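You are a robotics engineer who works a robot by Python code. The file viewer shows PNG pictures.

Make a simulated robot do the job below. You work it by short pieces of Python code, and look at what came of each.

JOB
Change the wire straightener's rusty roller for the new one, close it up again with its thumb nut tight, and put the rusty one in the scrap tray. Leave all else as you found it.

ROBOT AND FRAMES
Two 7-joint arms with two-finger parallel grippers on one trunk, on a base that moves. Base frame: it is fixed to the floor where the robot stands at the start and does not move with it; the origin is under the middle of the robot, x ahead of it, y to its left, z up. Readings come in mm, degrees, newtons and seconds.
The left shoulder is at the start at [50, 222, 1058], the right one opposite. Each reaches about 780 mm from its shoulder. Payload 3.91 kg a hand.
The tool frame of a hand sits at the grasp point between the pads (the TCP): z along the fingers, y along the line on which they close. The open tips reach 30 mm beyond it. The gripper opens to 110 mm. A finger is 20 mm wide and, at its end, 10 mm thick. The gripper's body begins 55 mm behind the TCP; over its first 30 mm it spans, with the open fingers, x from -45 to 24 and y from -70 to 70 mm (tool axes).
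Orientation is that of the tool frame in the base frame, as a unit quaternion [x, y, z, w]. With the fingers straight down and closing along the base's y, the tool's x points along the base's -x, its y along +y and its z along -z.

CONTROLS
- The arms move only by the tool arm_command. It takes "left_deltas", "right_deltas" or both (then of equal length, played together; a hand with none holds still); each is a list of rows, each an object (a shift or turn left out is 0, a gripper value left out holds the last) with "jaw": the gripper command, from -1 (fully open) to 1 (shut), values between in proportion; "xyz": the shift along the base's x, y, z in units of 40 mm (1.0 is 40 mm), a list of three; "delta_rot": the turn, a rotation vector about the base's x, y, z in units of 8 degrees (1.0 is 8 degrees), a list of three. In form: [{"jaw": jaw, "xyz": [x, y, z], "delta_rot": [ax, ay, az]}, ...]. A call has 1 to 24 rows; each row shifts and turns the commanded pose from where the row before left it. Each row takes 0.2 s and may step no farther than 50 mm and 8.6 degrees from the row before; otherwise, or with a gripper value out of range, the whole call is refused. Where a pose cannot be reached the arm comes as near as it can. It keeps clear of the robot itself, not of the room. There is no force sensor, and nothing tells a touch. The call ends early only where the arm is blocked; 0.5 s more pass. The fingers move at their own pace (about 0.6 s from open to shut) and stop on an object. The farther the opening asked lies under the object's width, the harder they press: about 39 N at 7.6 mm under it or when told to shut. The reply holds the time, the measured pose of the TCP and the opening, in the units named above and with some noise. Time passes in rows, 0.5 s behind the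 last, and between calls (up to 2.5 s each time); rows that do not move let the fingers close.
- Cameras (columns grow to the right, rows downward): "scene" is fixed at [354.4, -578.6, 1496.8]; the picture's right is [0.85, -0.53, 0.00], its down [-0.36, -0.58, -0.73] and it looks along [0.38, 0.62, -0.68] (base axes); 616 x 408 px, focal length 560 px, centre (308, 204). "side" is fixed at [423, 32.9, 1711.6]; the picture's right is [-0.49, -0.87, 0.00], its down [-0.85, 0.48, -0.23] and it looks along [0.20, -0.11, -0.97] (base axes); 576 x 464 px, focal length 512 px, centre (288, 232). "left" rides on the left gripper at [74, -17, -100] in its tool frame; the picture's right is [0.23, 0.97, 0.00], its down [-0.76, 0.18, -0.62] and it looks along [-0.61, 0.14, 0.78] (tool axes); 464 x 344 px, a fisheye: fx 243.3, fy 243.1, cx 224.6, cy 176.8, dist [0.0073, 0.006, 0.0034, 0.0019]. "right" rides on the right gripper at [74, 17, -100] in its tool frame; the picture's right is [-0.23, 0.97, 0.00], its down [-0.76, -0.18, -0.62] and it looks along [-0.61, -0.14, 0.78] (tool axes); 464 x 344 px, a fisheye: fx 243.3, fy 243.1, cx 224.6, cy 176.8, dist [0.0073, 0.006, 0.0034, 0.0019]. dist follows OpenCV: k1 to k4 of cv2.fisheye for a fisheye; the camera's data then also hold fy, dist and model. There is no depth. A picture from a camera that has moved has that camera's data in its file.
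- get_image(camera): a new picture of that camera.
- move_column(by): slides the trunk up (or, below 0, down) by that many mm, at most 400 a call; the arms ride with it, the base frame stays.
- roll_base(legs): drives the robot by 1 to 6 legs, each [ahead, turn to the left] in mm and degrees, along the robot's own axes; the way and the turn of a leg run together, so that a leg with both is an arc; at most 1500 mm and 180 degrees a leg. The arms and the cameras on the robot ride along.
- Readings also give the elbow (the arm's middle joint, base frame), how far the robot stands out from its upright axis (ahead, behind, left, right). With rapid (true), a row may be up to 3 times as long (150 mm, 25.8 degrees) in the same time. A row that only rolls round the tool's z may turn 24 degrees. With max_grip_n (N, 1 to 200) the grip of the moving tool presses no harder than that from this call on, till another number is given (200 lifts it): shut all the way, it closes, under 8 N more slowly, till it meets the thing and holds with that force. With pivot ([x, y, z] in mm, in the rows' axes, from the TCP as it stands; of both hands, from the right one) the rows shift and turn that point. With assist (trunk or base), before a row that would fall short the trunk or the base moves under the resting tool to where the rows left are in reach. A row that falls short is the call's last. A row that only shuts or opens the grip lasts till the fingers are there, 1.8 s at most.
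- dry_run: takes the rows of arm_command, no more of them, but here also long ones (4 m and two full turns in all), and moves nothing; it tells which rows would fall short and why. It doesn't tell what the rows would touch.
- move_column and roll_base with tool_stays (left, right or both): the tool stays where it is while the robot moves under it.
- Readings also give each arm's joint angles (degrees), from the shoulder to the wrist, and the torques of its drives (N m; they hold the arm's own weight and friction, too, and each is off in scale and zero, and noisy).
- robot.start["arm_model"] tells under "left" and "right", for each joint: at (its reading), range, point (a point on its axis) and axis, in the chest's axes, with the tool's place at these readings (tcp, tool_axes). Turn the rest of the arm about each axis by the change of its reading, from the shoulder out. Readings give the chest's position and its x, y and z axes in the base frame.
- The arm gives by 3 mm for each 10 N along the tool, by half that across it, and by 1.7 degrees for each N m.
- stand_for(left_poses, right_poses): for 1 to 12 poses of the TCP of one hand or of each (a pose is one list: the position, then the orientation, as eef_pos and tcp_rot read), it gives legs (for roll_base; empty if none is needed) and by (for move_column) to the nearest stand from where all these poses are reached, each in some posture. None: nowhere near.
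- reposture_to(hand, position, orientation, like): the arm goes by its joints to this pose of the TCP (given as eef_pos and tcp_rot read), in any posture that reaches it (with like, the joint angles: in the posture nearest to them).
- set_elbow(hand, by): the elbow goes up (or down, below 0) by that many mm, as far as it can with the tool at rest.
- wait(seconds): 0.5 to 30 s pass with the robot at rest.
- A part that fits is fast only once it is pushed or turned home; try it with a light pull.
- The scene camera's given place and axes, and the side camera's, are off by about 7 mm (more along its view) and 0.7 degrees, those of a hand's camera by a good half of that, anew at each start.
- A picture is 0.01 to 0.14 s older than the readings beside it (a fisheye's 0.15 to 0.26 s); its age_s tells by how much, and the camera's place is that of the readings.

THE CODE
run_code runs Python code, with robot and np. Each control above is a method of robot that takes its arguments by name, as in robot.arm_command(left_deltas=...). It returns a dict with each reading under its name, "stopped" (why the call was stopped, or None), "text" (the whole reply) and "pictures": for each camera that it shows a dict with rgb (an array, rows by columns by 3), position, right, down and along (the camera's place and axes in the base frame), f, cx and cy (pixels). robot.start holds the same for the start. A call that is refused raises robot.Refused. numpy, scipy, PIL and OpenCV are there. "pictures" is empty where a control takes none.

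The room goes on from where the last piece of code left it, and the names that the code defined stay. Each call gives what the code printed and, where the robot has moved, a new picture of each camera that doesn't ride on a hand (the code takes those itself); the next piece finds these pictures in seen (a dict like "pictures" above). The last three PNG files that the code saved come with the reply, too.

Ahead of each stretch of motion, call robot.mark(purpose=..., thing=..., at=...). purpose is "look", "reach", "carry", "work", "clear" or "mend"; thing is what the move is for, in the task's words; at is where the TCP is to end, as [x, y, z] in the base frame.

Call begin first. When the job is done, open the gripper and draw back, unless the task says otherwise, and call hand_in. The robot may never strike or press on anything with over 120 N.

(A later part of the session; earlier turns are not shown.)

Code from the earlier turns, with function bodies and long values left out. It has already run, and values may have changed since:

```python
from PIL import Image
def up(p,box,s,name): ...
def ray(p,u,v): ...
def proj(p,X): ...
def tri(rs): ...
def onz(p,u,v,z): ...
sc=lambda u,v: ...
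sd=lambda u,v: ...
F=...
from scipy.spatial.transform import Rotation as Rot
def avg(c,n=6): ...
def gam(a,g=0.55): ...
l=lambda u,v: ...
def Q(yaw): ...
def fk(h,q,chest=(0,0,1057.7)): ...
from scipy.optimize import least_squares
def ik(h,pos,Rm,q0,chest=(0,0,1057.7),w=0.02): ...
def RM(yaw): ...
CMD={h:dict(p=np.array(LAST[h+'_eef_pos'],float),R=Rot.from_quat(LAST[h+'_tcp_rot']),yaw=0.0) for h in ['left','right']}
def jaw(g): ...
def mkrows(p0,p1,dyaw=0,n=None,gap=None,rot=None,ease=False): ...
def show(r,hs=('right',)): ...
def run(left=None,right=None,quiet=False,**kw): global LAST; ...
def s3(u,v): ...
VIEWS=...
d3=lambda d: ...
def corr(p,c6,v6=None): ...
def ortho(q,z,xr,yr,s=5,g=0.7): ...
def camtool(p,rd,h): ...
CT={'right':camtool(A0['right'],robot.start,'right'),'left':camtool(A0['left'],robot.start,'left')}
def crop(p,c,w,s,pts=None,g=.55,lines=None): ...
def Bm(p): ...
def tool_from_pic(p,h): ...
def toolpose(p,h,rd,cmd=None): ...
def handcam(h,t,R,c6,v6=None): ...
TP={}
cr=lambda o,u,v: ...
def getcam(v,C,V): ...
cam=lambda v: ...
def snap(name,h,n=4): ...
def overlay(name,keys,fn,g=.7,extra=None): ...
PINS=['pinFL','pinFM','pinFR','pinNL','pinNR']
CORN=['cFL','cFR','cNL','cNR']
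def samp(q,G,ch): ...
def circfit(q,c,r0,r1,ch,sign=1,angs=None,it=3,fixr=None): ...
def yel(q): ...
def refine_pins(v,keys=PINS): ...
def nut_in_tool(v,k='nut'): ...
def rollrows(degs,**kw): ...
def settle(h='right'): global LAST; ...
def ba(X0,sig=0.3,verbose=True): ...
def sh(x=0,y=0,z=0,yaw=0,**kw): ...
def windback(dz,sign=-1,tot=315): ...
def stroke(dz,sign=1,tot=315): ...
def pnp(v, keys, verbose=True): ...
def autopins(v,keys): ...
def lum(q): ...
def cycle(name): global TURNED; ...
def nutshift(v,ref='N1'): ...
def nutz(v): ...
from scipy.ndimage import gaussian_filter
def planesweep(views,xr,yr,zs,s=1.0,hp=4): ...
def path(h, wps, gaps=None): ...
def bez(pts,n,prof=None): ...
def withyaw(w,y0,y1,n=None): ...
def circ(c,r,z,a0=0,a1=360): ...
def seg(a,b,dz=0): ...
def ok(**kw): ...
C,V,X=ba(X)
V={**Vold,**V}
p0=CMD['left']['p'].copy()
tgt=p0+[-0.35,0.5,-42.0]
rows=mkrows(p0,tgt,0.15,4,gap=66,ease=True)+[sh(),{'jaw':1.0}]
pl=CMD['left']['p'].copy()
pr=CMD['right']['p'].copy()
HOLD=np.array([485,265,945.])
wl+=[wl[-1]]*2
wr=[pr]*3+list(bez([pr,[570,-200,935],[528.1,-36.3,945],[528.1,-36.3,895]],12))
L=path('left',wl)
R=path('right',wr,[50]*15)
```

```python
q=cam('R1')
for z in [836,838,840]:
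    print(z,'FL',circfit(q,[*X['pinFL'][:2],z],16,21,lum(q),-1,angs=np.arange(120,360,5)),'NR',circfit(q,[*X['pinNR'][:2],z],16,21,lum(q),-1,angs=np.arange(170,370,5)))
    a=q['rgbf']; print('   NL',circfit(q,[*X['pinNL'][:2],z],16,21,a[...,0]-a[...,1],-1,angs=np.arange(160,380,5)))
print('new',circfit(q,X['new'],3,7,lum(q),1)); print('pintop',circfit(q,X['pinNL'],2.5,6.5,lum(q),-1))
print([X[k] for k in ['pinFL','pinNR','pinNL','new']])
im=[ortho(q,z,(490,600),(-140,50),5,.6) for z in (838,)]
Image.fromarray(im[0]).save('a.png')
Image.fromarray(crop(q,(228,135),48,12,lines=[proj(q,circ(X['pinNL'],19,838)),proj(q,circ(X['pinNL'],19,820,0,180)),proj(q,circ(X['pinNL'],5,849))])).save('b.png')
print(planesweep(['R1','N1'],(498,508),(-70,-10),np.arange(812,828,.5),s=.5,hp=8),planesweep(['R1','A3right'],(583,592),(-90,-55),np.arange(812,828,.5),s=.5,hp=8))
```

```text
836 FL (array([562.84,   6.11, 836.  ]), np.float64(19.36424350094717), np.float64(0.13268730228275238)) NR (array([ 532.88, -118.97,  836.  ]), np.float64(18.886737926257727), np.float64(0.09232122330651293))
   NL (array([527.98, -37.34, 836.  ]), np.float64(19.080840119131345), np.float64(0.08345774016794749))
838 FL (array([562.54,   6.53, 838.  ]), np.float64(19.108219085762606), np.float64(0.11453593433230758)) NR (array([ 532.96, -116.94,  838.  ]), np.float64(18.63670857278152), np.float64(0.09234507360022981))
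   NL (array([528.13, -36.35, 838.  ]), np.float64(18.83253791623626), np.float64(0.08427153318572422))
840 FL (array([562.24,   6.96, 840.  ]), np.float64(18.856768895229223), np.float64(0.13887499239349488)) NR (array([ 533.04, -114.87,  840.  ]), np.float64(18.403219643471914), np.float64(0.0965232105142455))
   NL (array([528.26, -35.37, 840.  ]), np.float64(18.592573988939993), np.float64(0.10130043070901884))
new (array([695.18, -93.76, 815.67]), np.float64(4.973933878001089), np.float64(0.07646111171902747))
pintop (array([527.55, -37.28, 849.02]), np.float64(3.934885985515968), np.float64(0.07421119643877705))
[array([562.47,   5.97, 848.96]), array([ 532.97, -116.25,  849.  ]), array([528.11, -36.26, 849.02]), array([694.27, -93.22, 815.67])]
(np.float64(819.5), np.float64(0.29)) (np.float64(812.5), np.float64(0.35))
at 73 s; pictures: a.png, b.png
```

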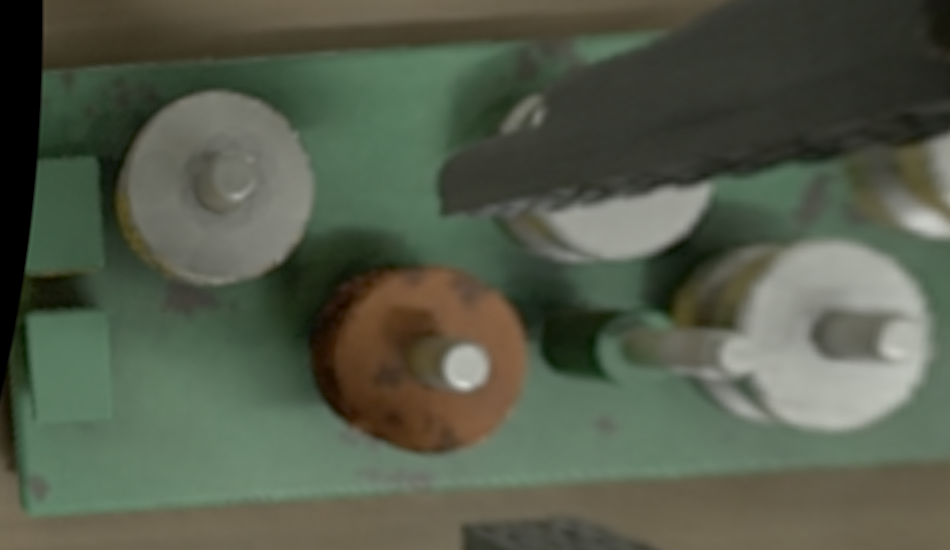

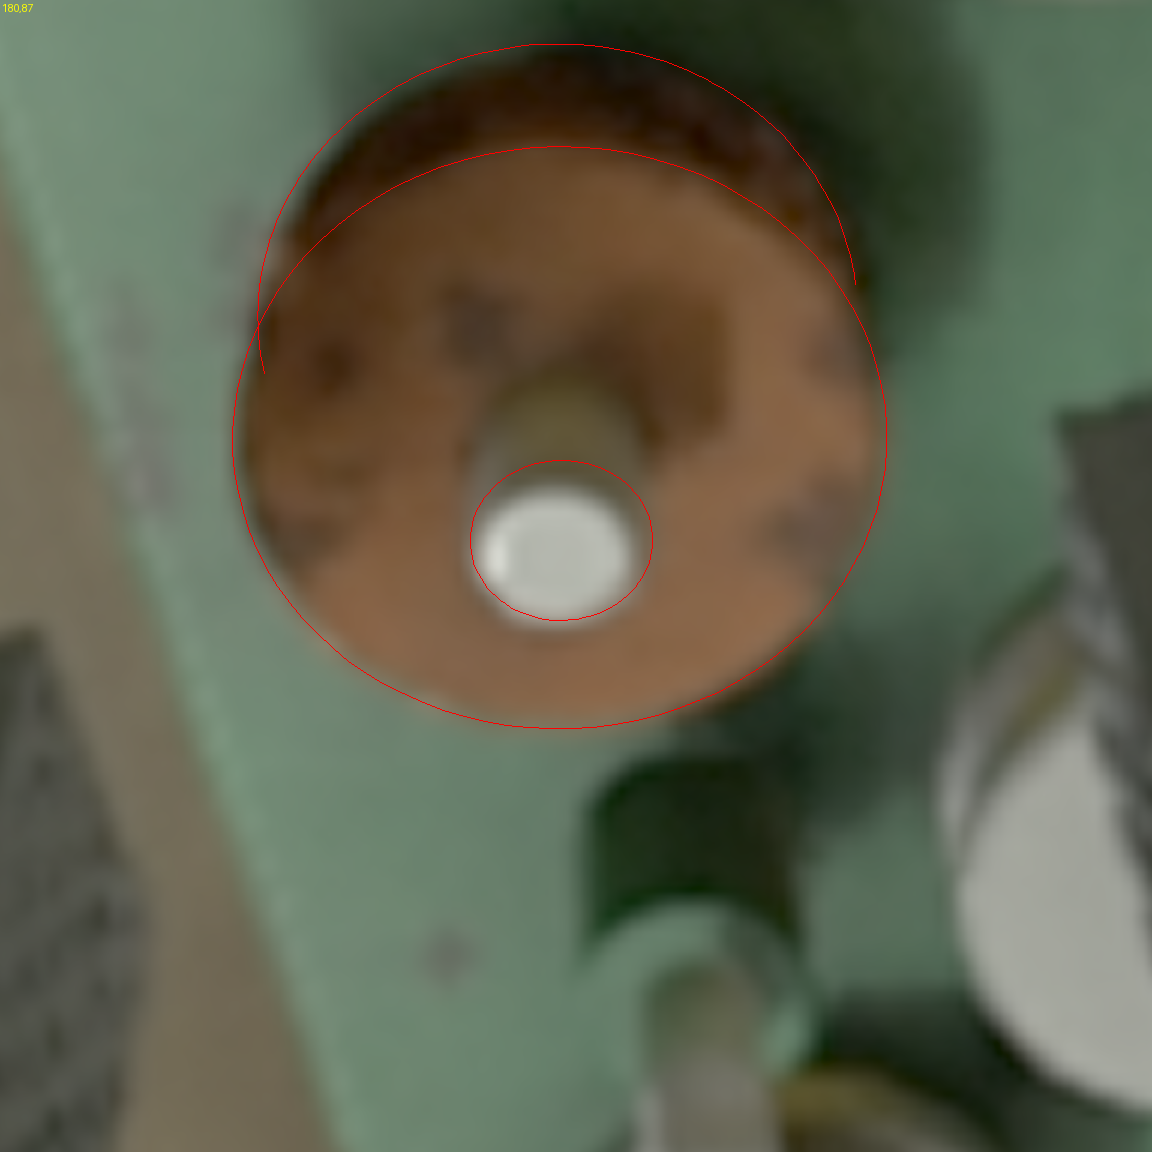

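```python
p0=CMD['right']['p'].copy(); tgt=p0+[-0.4,0.7,-40.5]
rows=mkrows(p0,tgt,0,4,ease=True)+[sh(),{'jaw':1.0}]
ok(right=rows); r=run(right=rows); settle()
ROLCMD=CMD['right']['p'].copy()
p=snap('R2','right',6); overlay('R2',PINS+['new'],'a.png',g=.7)
```

```text
right t 75.0 pos [528.2, -36.2, 853.8] cmd [527.7 -35.6 854.5] yaw/ry/rx [-86.6   -0.32   0.01] cyaw -86.3 gap 37.2
   q [82.9, 22.5, -84.5, 105.6, -95.9, 94.3, -10.9] tau [10.73, -0.13, 5.63, 0.86, 0.65, 0.24, -0.01] chest [139.9, -0.4, 1056.3] stopped None
right t 75.5 pos [528.2, -36.2, 853.8] cmd [527.7 -35.6 854.5] yaw/ry/rx [-86.6   -0.32   0.01] cyaw -86.3 gap 37.2
   q [82.9, 22.6, -84.5, 105.6, -95.9, 94.3, -10.9] tau [10.7, 0.1, 5.59, 1.01, 0.63, 0.3, -0.02] chest [139.9, -0.4, 1056.3] stopped None
R2 pic tool [528.   -36.4  852.08] [-86.68  -0.22  -0.02] avg [527.97 -36.07 853.46]
pinFL [874. 248.]; pinFM [901. 625.]; pinFR [900. 807.]; pinNL [686. 508.]; pinNR [755. 757.]; new [1259.  519.];
at 76 s; pictures: scene, side, a.png
```

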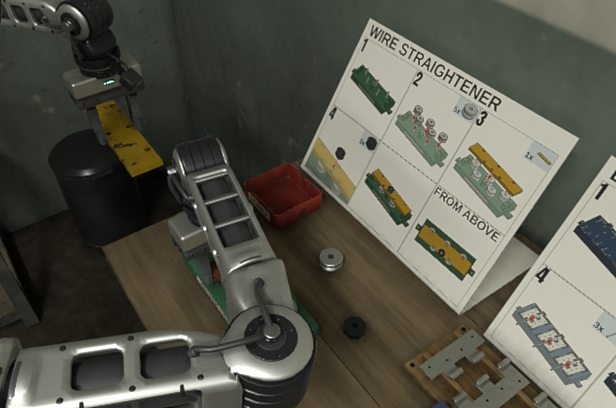

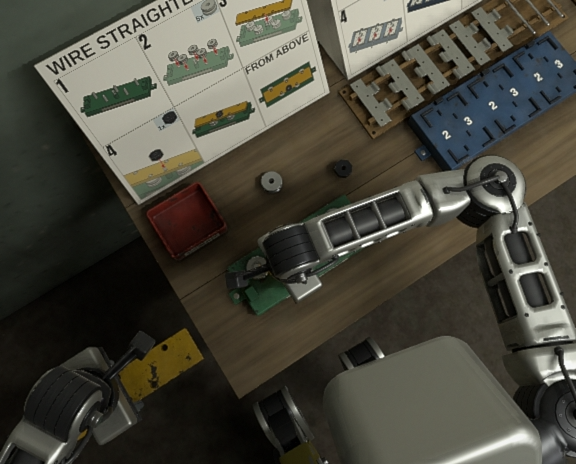

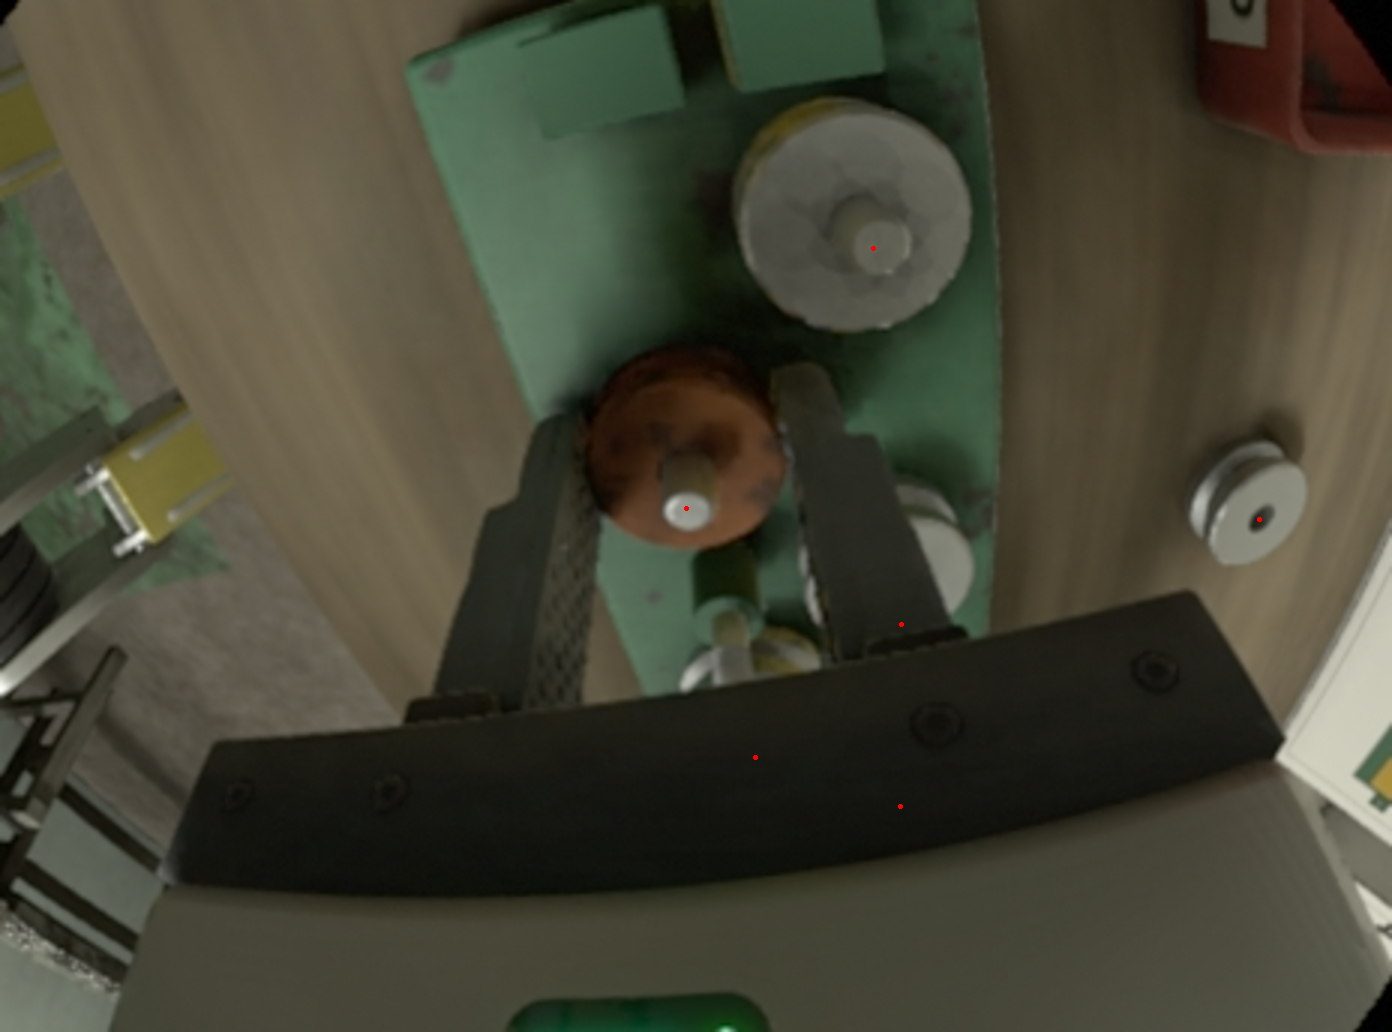

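```python
for k in ['trayFL','trayFR','trayNR','trayNL']:
    a,b=F[k]; X[k]=tri([ray(cam('A0scene'),*sc(*a)),ray(cam('A0side'),*sd(*b))])[0]; print(k,X[k])
qt=corr(CT['right'],C['right'])
for u in [(822,370),(845,435),(876,437),(950,625),(536,425),(517,500),(484,515),(432,695)]:
    o,d=ray(qt,*s3(*u)); print(u,o+d*(10-o[0])/d[0])
robot.mark(purpose="carry",thing="rusty roller",at=[697,68,836])
r=run(right=[sh(z=4),sh(z=8),sh(z=10),sh(z=6)]); settle()
p=snap('R3','right',6); overlay('R3',PINS+['new'],'a.png',g=.7)
```

```text
trayFL [743.46 130.58 832.68]
trayFR [750.5   25.34 836.85]
trayNR [655.06  18.42 834.21]
trayNL [648.23 123.72 832.72]
(822, 370) [10.   29.05 26.43]
(845, 435) [10.   28.73  2.7 ]
(876, 437) [10.   33.45  0.51]
(950, 625) [ 10.    33.3  -41.11]
(536, 425) [ 10.   -28.12  27.9 ]
(517, 500) [ 10.   -27.51   2.33]
(484, 515) [ 10.   -33.26  -0.15]
(432, 695) [ 10.   -32.88 -39.37]
right t 76.6 pos [528.3, -34.8, 880.8] cmd [527.7 -35.6 882.5] yaw/ry/rx [-86.6   -0.25  -0.07] cyaw -86.3 gap 37.2
   q [85.4, 22.2, -82.4, 105.5, -92.8, 96.8, -10.6] tau [11.76, -1.26, 6.48, 0.63, 0.47, -0.12, 0.03] chest [140.0, -0.6, 1056.3] stopped None
right t 77.1 pos [528.3, -34.7, 880.8] cmd [527.7 -35.6 882.5] yaw/ry/rx [-86.6   -0.17  -0.16] cyaw -86.3 gap 37.2
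   q [85.4, 22.2, -82.4, 105.5, -92.8, 96.9, -10.6] tau [11.85, -1.1, 6.68, 0.82, 0.54, -0.2, 0.0] chest [140.0, -0.6, 1056.3] stopped None
R3 pic tool [527.35 -36.85 879.65] [-86.54  -0.21  -0.15] avg [527.78 -35.72 880.98]
pinFL [837. 206.]; pinFM [875. 542.]; pinFR [883. 732.]; pinNL [685. 429.]; pinNR [748. 675.]; new [1214.  468.];
at 77 s; pictures: scene, side, a.png
```

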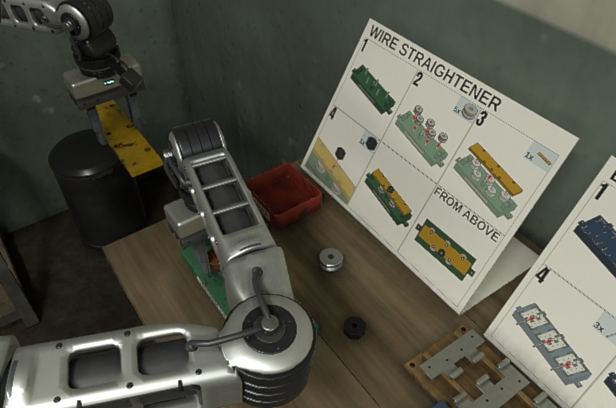

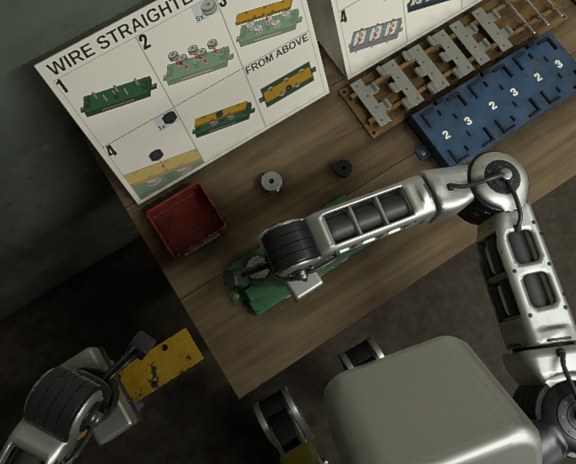

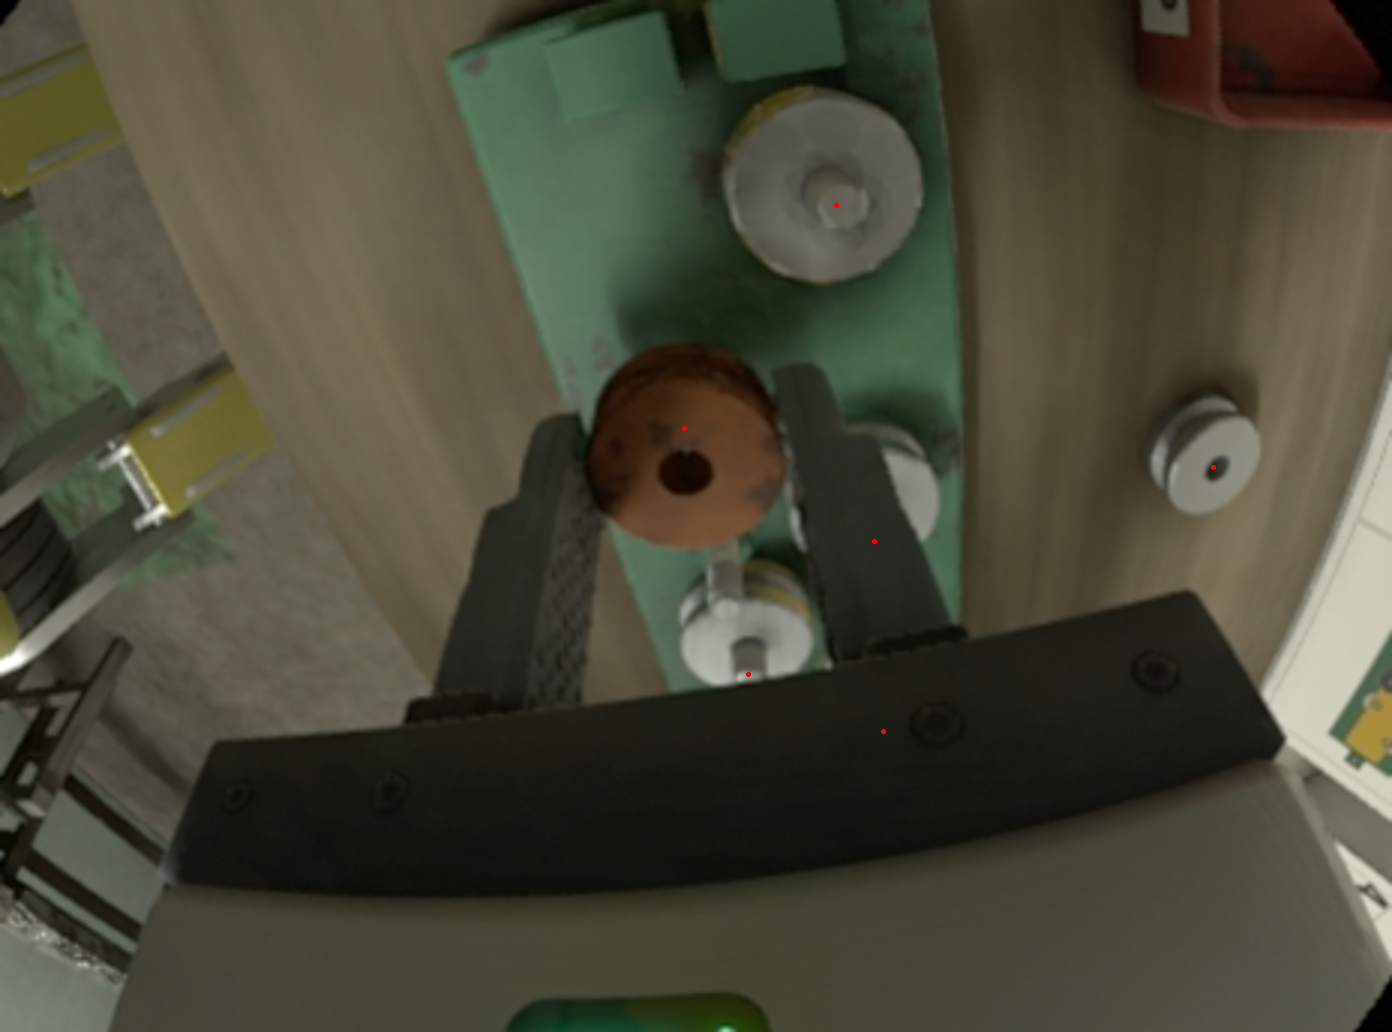

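```python
p0=CMD['right']['p'].copy(); TRAY=np.array([699,67,837.])
w=[p0+[0,0,9]]+list(bez([p0+[0,0,9],p0+[0,0,45],[699,67,945],[699,67,862]],10))+[[699,67,846],TRAY]
rows=path('right',w); LEAN=np.array([0.49,-0.87,0])*5
for i in range(2,9): rows[i]['delta_rot']=(LEAN/7/8).tolist()
print(np.round(w).tolist()); ok(right=rows)
robot.mark(purpose="carry",thing="rusty roller",at=TRAY.tolist())
r=run(right=rows)
p=snap('R4','right'); overlay('R4',['trayFL','trayFR','trayNR','trayNL','new'],'a.png',g=.7)
```

```text
[[528.0, -36.0, 892.0], [535.0, -31.0, 904.0], [551.0, -22.0, 912.0], [572.0, -9.0, 918.0], [596.0, 5.0, 921.0], [621.0, 20.0, 921.0], [646.0, 35.0, 917.0], [669.0, 49.0, 908.0], [687.0, 60.0, 894.0], [697.0, 66.0, 877.0], [699.0, 67.0, 862.0], [699.0, 67.0, 846.0], [699.0, 67.0, 837.0]]
right t 80.1 pos [699.1, 67.7, 836.8] cmd [699.  67. 837.] yaw/ry/rx [-86.18  -4.8    2.11] cyaw -86.3 gap 37.2
   q [85.0, -12.0, -86.0, 36.1, -99.0, 84.3, -45.5] tau [12.98, 0.43, 3.04, 0.29, -0.1, 0.14, 0.01] chest [139.5, -0.4, 1056.4] stopped None
R4 pic tool [698.83  64.61 837.58] [-86.25  -4.71   2.17] avg [698.98  66.44 837.13]
trayFL [917.  94.]; trayFR [954. 634.]; trayNR [524. 724.]; trayNL [292. 266.]; new [738. 858.];
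at 80 s; pictures: scene, side, a.png
```

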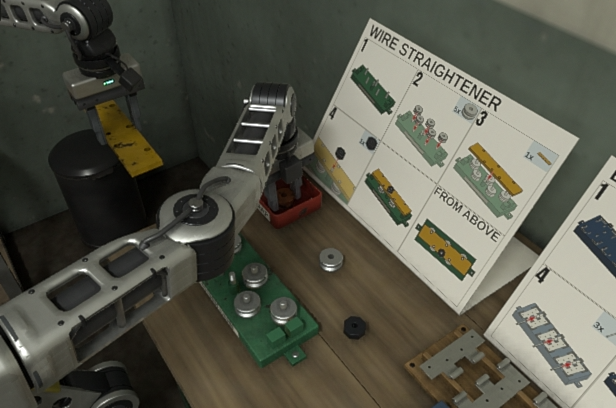

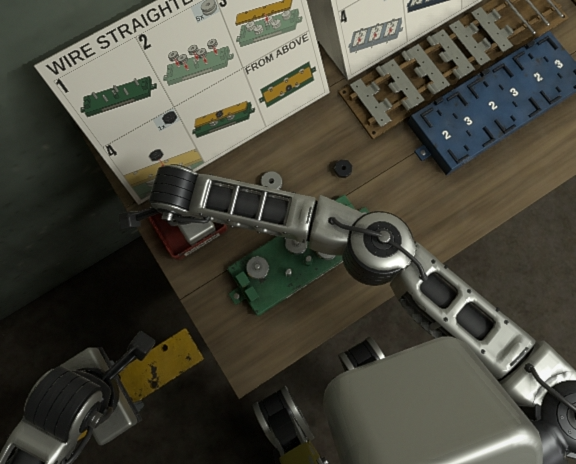

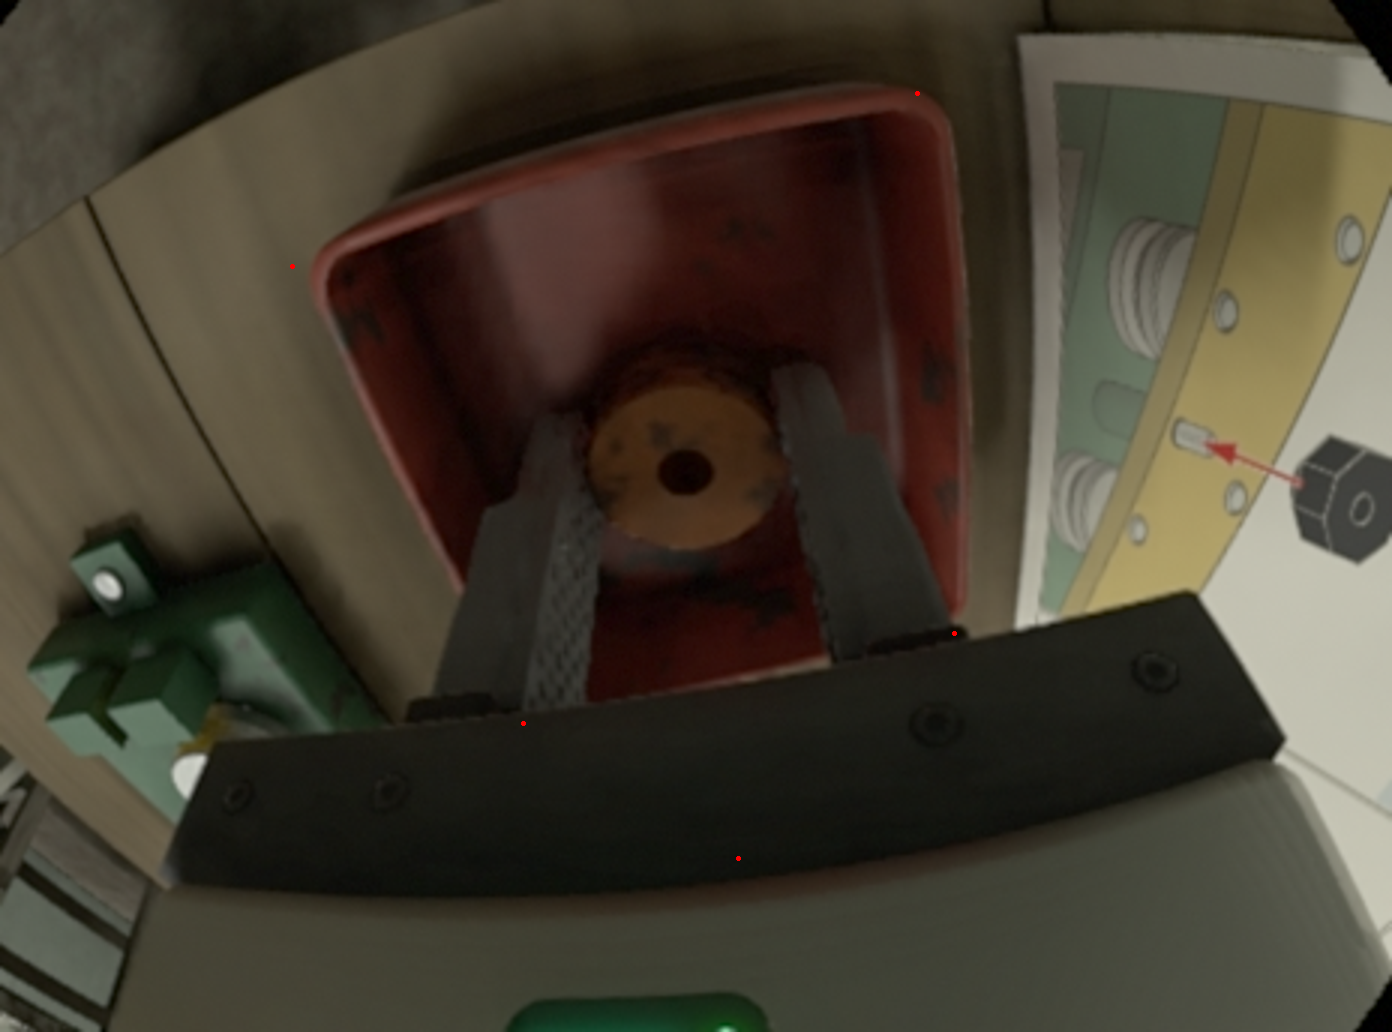

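```python
robot.mark(purpose="clear",thing="rusty roller",at=[698,66,880])
r=run(right=[{'jaw':jaw(47)},sh(x=-1,y=-.5,z=14),sh(x=-1,y=-.5,z=26)])
p0=CMD['right']['p'].copy()
w=list(bez([p0,p0+[0,-15,30],[694.1,-93.2,915],[694.1,-93.2,868]],7))
rows=path('right',w,[54]*7)
for i in range(0,5): rows[i]['delta_rot']=(-LEAN/5/8).tolist()
ok(right=rows)
robot.mark(purpose="reach",thing="new roller",at=[694.1,-93.2,831])
r=run(right=rows); settle()
p=snap('R5','right',6); overlay('R5',['trayFL','trayFR','trayNR','trayNL','new']+PINS,'a.png',g=.7)
q=cam('R5'); print(circfit(q,X['new'],3,7.5,lum(q),1))
```

```text
right t 81.4 pos [696.5, 63.2, 874.9] cmd [697.  66. 877.] yaw/ry/rx [-86.34  -4.22   2.49] cyaw -86.3 gap 47.3
   q [88.8, -10.4, -84.2, 39.0, -97.0, 88.2, -44.5] tau [14.65, 0.61, 4.08, 0.12, 0.02, 0.02, -0.06] chest [139.7, -0.5, 1056.3] stopped None
right t 83.2 pos [695.6, -94.6, 865.1] cmd [694.1 -93.2 868. ] yaw/ry/rx [-86.35  -0.24   0.09] cyaw -86.3 gap 54.3
   q [86.9, 16.2, -84.4, 62.4, -95.0, 92.7, -47.8] tau [14.55, 0.52, 5.04, 0.02, -0.06, 0.0, -0.05] chest [139.8, -0.5, 1056.3] stopped None
right t 83.7 pos [695.5, -94.5, 865.3] cmd [694.1 -93.2 868. ] yaw/ry/rx [-86.44  -0.25  -0.07] cyaw -86.3 gap 54.3
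   q [86.9, 16.2, -84.4, 62.3, -95.0, 92.7, -47.8] tau [15.05, -0.33, 5.33, 0.08, 0.01, 0.02, 0.02] chest [139.7, -0.5, 1056.3] stopped None
R5 pic tool [696.8  -94.73 863.78] [-86.43  -0.15  -0.01] avg [695.47 -94.14 865.69]
trayFL [ 751. -771.]; trayFR [ 910. -238.]; trayNR [331. -87.]; trayNL [ 186. -572.]; new [676. 384.]; pinFL [-48. 180.]; pinFM [124. 486.]; pinFR [292. 707.]; pinNL [-41. 391.]; pinNR [127. 626.]; (array([693.62, -93.31, 815.67]), np.float64(5.153314841505151), np.float64(0.05157137740519113))
at 84 s; pictures: scene, side, a.png
```

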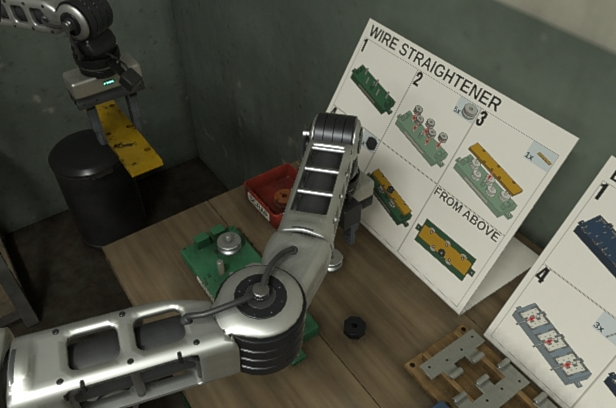

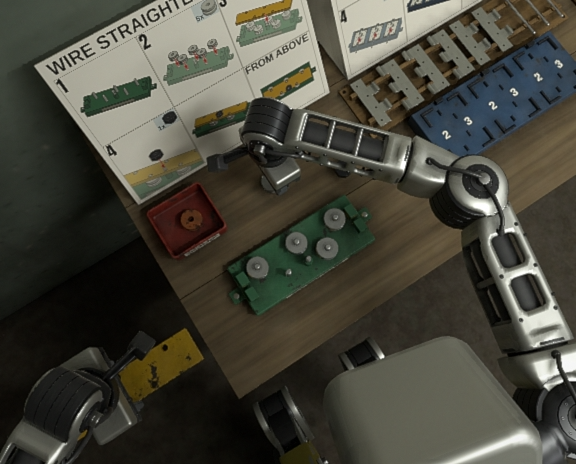

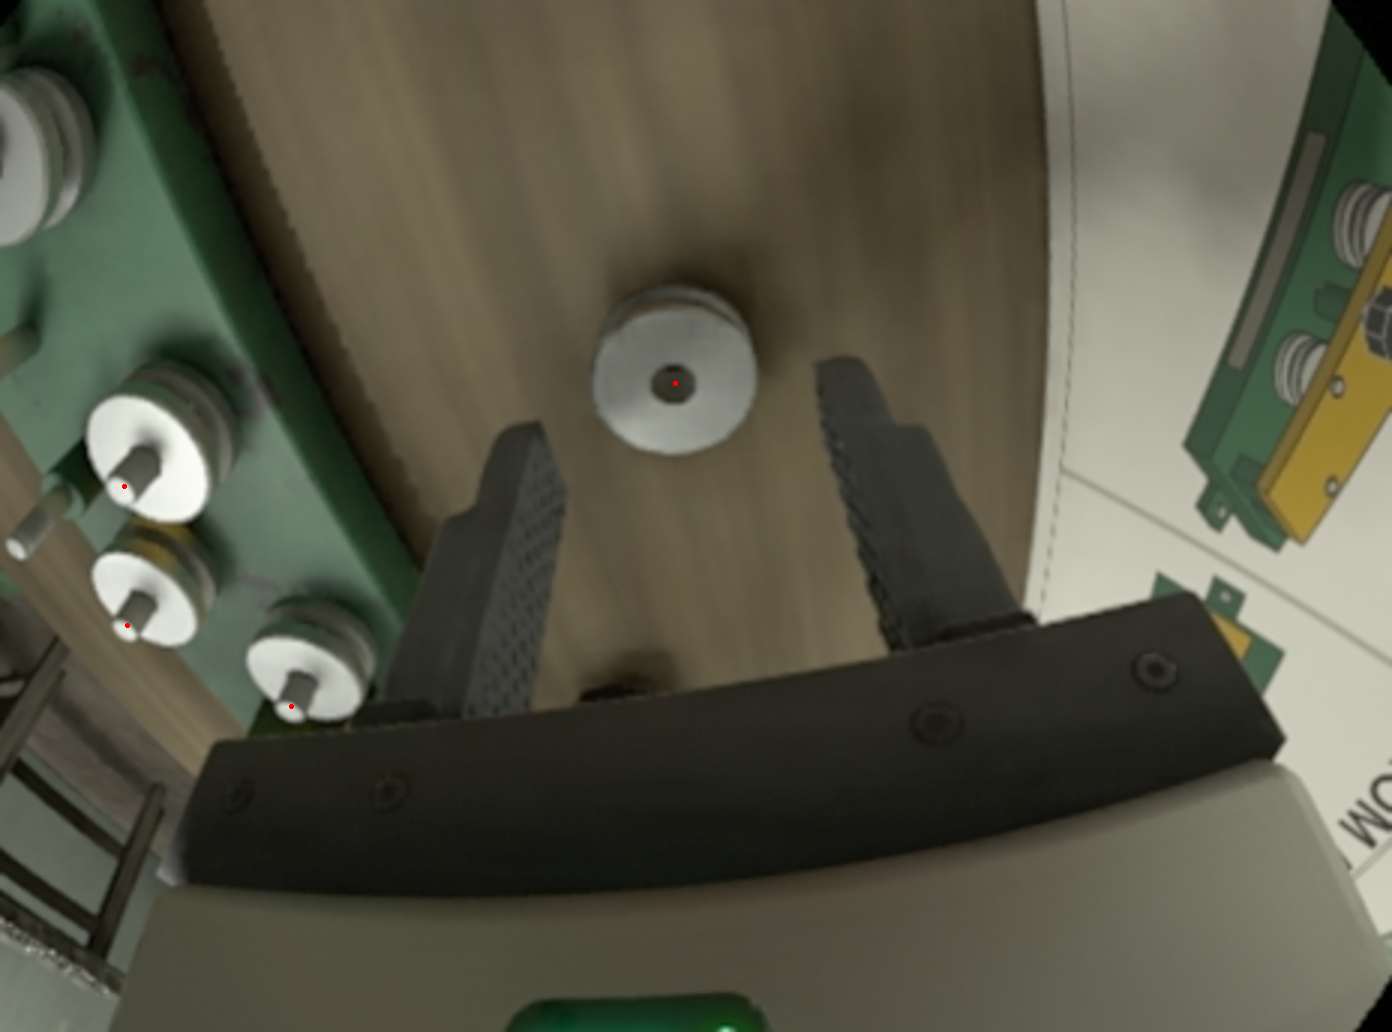

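```python
p0=CMD['right']['p'].copy(); tgt=p0+[-1.8,0.8,-34.6]
rows=mkrows(p0,tgt,0,4,gap=48,ease=True)+[sh(),{'jaw':1.0}]
ok(right=rows); r=run(right=rows); settle()
p=snap('R6','right',6); overlay('R6',['new']+PINS,'a.png',g=.7)
def inhand(v,z=15.3,chan=None):
    q=corr(CT['right'],C['right']); q['rgbf']=VIEWS[v][0]['rgbf']; ch=lum(q) if chan is None else chan(q)
    return circfit(q,[0,0,z],3,7.5,ch,1),circfit(q,[0,0,z],16,22,ch,0,angs=np.r_[np.arange(130,232,4)])
print(inhand('R3')); print(inhand('R4')); print(inhand('R6'))
```

```text
right t 85.2 pos [691.3, -93.2, 831.5] cmd [692.3 -92.4 833.4] yaw/ry/rx [-86.44  -0.25  -0.07] cyaw -86.3 gap 37.6
   q [83.7, 16.4, -85.8, 63.1, -96.7, 89.4, -47.1] tau [14.76, 0.36, 5.36, 0.68, -0.08, -0.11, 0.04] chest [139.6, -0.5, 1056.3] stopped None
right t 85.7 pos [691.4, -93.1, 831.5] cmd [692.3 -92.4 833.4] yaw/ry/rx [-86.44  -0.25  -0.07] cyaw -86.3 gap 37.6
   q [83.7, 16.4, -85.7, 63.1, -96.7, 89.3, -47.1] tau [14.68, 0.15, 5.41, 0.29, -0.07, -0.03, -0.02] chest [139.6, -0.5, 1056.3] stopped None
R6 pic tool [693.45 -93.56 829.57] [-86.5   -0.12  -0.15] avg [692.38 -93.02 831.49]
new [694. 470.]; pinFL [-172.  241.]; pinFM [ 55. 589.]; pinFR [264. 810.]; pinNL [-129.  474.]; pinNR [ 80. 722.]; ((array([-0.07,  0.13, 15.3 ]), np.float64(5.1765347741147725), np.float64(0.03036822999076927)), (array([ 1.13,  0.8 , 15.3 ]), np.float64(19.27990943174576), np.float64(0.1991672933120796)))
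((array([ 0.  ,  0.08, 15.3 ]), np.float64(5.286884040529544), np.float64(0.06265768752149459)), (array([-1.11, -0.12, 15.3 ]), np.float64(17.530358330910865), np.float64(0.0902015376003984)))
((array([-0.32,  0.12, 15.3 ]), np.float64(5.200820347862966), np.float64(0.050163969610052206)), (array([-0.5 , -0.05, 15.3 ]), np.float64(18.202083617932796), np.float64(0.07489700890153017)))
at 86 s; pictures: scene, side, a.png
```

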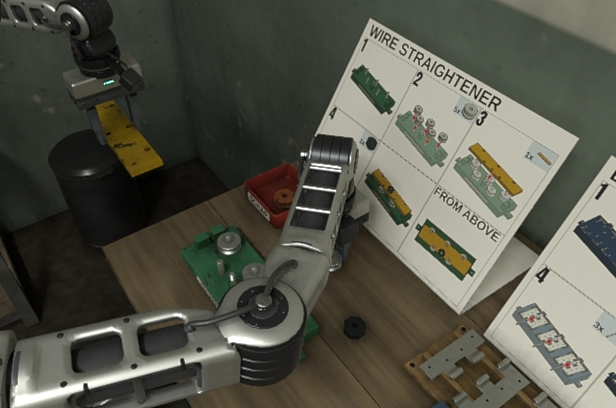

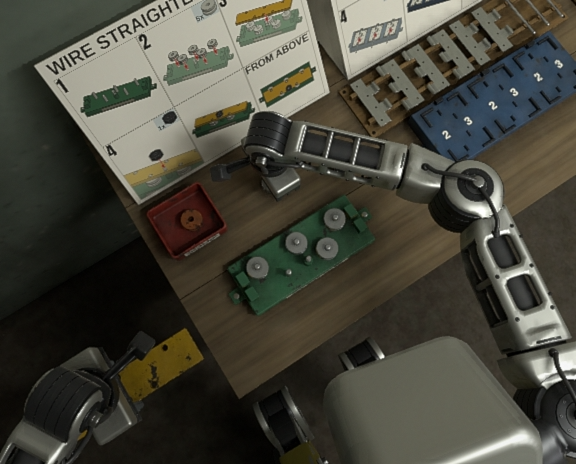

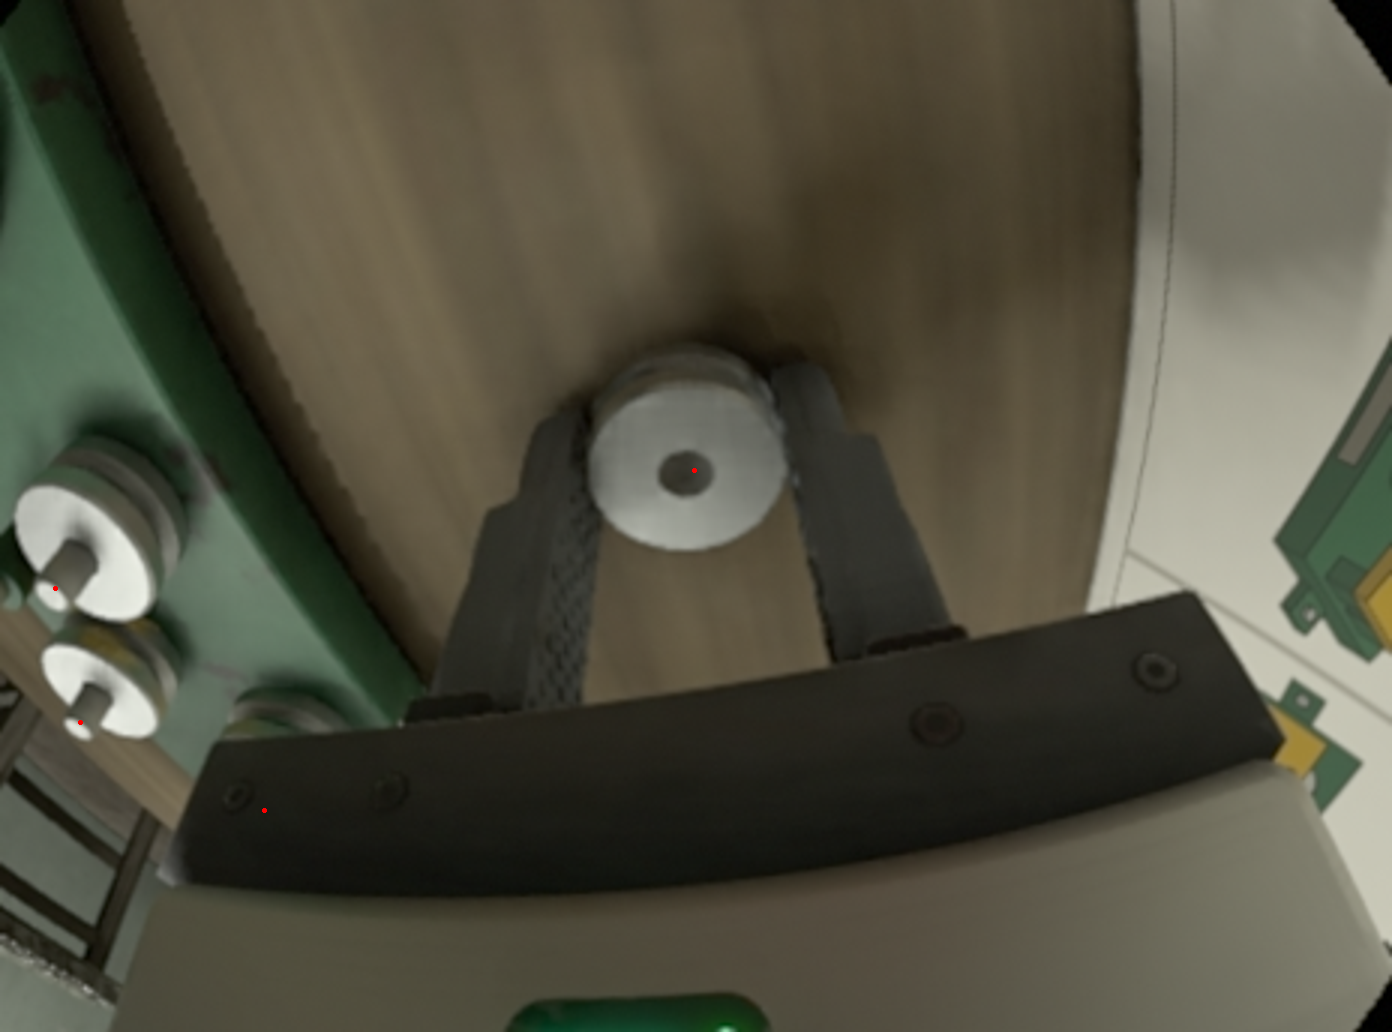

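```python
p0=CMD['right']['p'].copy(); ab=np.array([ROLCMD[0],ROLCMD[1],888.5])
w=[p0+[0,0,10]]+list(bez([p0+[0,0,10],p0+[0,0,115],ab+[0,0,60],ab+[0,0,12]],9))+[ab+[0,0,4],ab]
rows=path('right',w); print(np.round(w).tolist()); ok(right=rows)
robot.mark(purpose="carry",thing="new roller",at=[528.1,-36.3,853])
r=run(right=rows); settle()
p=snap('R7','right',6); overlay('R7',['new']+PINS,'a.png',g=.7); print(inhand('R7'))
```

```text
[[692.0, -92.0, 843.0], [691.0, -92.0, 860.0], [683.0, -89.0, 883.0], [665.0, -83.0, 904.0], [640.0, -74.0, 920.0], [610.0, -64.0, 929.0], [581.0, -54.0, 931.0], [554.0, -45.0, 927.0], [534.0, -38.0, 916.0], [528.0, -36.0, 900.0], [528.0, -36.0, 892.0], [528.0, -36.0, 888.0]]
right t 88.4 pos [527.2, -35.9, 888.7] cmd [527.7 -35.6 888.5] yaw/ry/rx [-86.44  -0.25  -0.07] cyaw -86.3 gap 37.6
   q [87.1, 22.3, -82.7, 105.5, -91.2, 96.8, -10.6] tau [12.11, 0.83, 6.63, -0.16, -0.05, -0.03, -0.05] chest [139.8, -0.5, 1056.3] stopped None
right t 88.9 pos [527.5, -36.0, 888.4] cmd [527.7 -35.6 888.5] yaw/ry/rx [-86.44  -0.25  -0.07] cyaw -86.3 gap 37.6
   q [87.0, 22.3, -82.7, 105.5, -91.2, 96.7, -10.7] tau [11.57, -0.35, 6.3, -0.23, -0.08, -0.04, -0.03] chest [139.8, -0.5, 1056.3] stopped None
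R7 pic tool [528.79 -38.47 886.62] [-86.45  -0.22  -0.2 ] avg [528.   -36.69 887.84]
new [1203.  454.]; pinFL [828. 193.]; pinFM [868. 521.]; pinFR [878. 713.]; pinNL [683. 409.]; pinNR [745. 654.]; ((array([-0.31,  0.05, 15.3 ]), np.float64(5.19102541100584), np.float64(0.05721564568898874)), (array([-0.36,  0.1 , 15.3 ]), np.float64(18.356926980935874), np.float64(0.07813354224482616)))
at 89 s; pictures: scene, side, a.png
```

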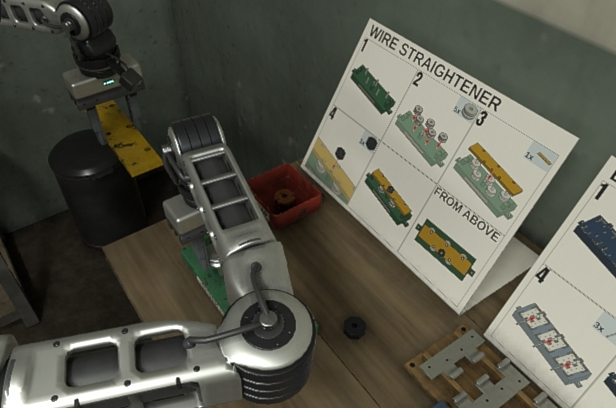

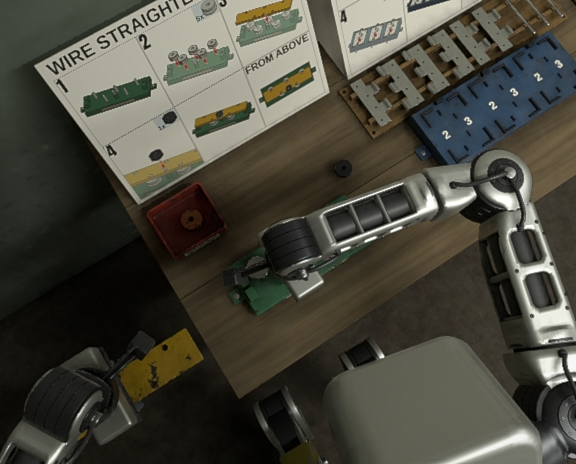

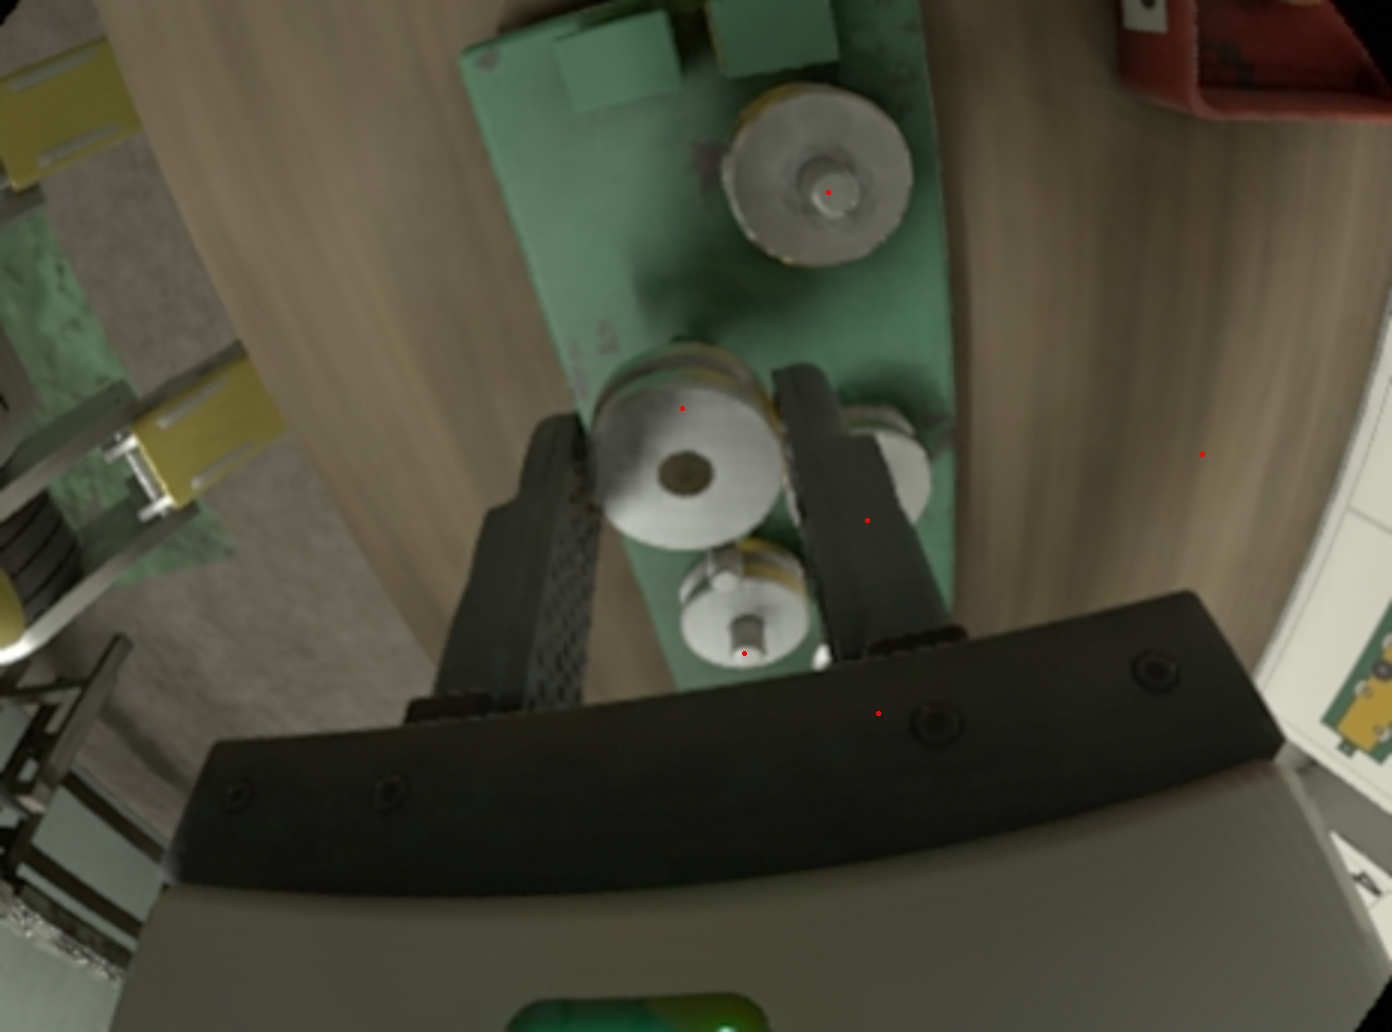

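```python
def patchmatch(qa,qb,c,hs,s=0.4,search=3.0,chs=None):
    g=np.arange(-hs,hs+1e-6,s); G=np.stack([*np.meshgrid(g,g,indexing='ij'),np.zeros((len(g),len(g)))],-1)+c
    def feat(q,GG):
        out=[]
        for ch in range(3):
            a=np.log(samp(q,GG,q['rgbf'][...,ch]).clip(0)+8); a=gaussian_filter(a,0.5/s)-gaussian_filter(a,2.5/s); out.append(a)
        a=np.array(out); a-=a.mean(); return a/np.linalg.norm(a)
    A=feat(qa,G); ds=np.arange(-search,search+.1,1.0)
    best=max(((A*feat(qb,G+[dx,dy,0])).sum(),dx,dy) for dx in ds for dy in ds)
    r=least_squares(lambda d:(feat(qb,G+[d[0],d[1],0])-A).ravel(),np.array(best[1:])+.01,diff_step=None,x_scale=1,max_nfev=15,jac='3-point')
    return r.x,1-r.cost,r.jac.T@r.jac
def register(ref,v,patches,verbose=True,tilt=.1):
    qa=cam(ref); V.pop(v,None); qb=cam(v); obs=[]
    for (u,w,z,hs) in patches:
        c=onz(qa,*s3(u,w),z); d,ncc,H=patchmatch(qa,qb,c,hs)
        if verbose: print((u,w),c.round(1),d.round(2),round(ncc,2))
        if ncc>0.6:
            ev,U=np.linalg.eigh(H); W=(U*np.sqrt(ev/ev.max()))@U.T
            obs.append((c,proj(qb,c+[d[0],d[1],0]),W/(0.08+0.6*(1-ncc))))
    h=VIEWS[v][1]
    def f(x):
        q=handcam(h,*TP[v],C[h],x)
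        return np.concatenate([W@(onz(q,*u,c[2])-c)[:2] for c,u,W in obs]+[x/np.array([3,3,3,tilt,tilt,.3])])
    s=least_squares(f,np.zeros(6),loss='soft_l1',f_scale=1.5); V[v]=s.x
    sd_=np.sqrt(np.diag(np.linalg.inv(s.jac.T@s.jac)))
    print(v,'true',TP[v][0]+s.x[:3],'sd',sd_[:3],'drot',s.x[3:],'n',len(obs),'res',np.abs(s.fun[:-6]).max().round(1))
def toolpt(v,pt):
    t,R=TP[v]; x=V.get(v,np.zeros(6)); return t+x[:3]+(Rot.from_rotvec(np.radians(x[3:]))*R).apply(pt)
PR=[(472,66,820,7),(600,350,820,6),(575,365,820,5),(708,165,820,5),(940,445,820,6),(905,70,820,6),(672,92,838,5),(722,72,838,5),(840,62,838,5),(570,112,838,5),(822,183,838,21),(836,202,850,4),(745,630,838,14),(1225,115,834,8),(1170,20,818,6)]
V['R3']=np.zeros(6)
for v in ['R7','R2','R1']: register('R3',v,PR,verbose=(v=='R7'))
print('old hole on pin tip',toolpt('R3',[-.05,.1,31]),'seated',toolpt('R2',[-.05,.1,24]),'new hole bottom',toolpt('R7',[-.3,.08,33]))
for v in ['R1','R2']: q=cam(v); print(v,'pin top',circfit(q,[*X['pinNL'][:2],850],2.5,6.5,lum(q),-1))
```

```text
(472, 66) [497.2  42.7 820. ] [ 1.21 -0.59] 0.99
(600, 350) [509.5 -28.2 820. ] [ 1.92 -2.79] 0.7
(575, 365) [502.7 -30.9 820. ] [0.95 0.24] 0.95
(708, 165) [541.2  11.1 820. ] [ 0.44 -0.17] 0.94
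(940, 445) [592.3 -68.5 820. ] [-0.46  1.34] 0.93
(905, 70) [585.3  27.6 820. ] [ 0.36 -0.41] 0.92
(672, 92) [536.6  29.5 838. ] [ 0.45 -0.02] 0.96
(722, 72) [546.1  31.8 838. ] [ 0.66 -0.37] 0.94
(840, 62) [567.7  31.3 838. ] [ 0.44 -0.48] 0.99
(570, 112) [517.7  29.3 838. ] [ 1.01 -0.37] 0.9
(822, 183) [561.9   8.1 838. ] [ 0.41 -0.38] 0.92
(836, 202) [562.1   7.1 850. ] [0.4  0.12] 0.88
(745, 630) [ 533.4 -109.7  838. ] [0.86 1.02] 0.94
(1225, 115) [658.   20.7 834. ] [-0.92 -0.65] 0.97
(1170, 20) [653.   40.6 818. ] [-1.16 -0.66] 0.97
R7 true [527.13 -36.2  889.59] sd [0.12 0.11 0.14] drot [ 0.09 -0.2   0.03] n 15 res 11.0
R2 true [527.63 -35.95 854.47] sd [0.09 0.09 0.32] drot [0.12 0.04 0.05] n 11 res 3.7
R1 true [529.04 -36.88 893.69] sd [0.12 0.11 0.15] drot [-0.03  0.    0.16] n 15 res 19.4
old hole on pin tip [527.95 -35.81 849.98] seated [527.79 -35.95 830.47] new hole bottom [527.43 -36.5  856.59]
R1 pin top (array([527.98, -36.91, 850.  ]), np.float64(3.924234902820857), np.float64(0.07587386173269683))
R2 pin top (array([527.78, -36.81, 850.  ]), np.float64(3.858154005363131), np.float64(0.09014962826909256))
at 89 s; pictures: none, as the robot has not moved
```

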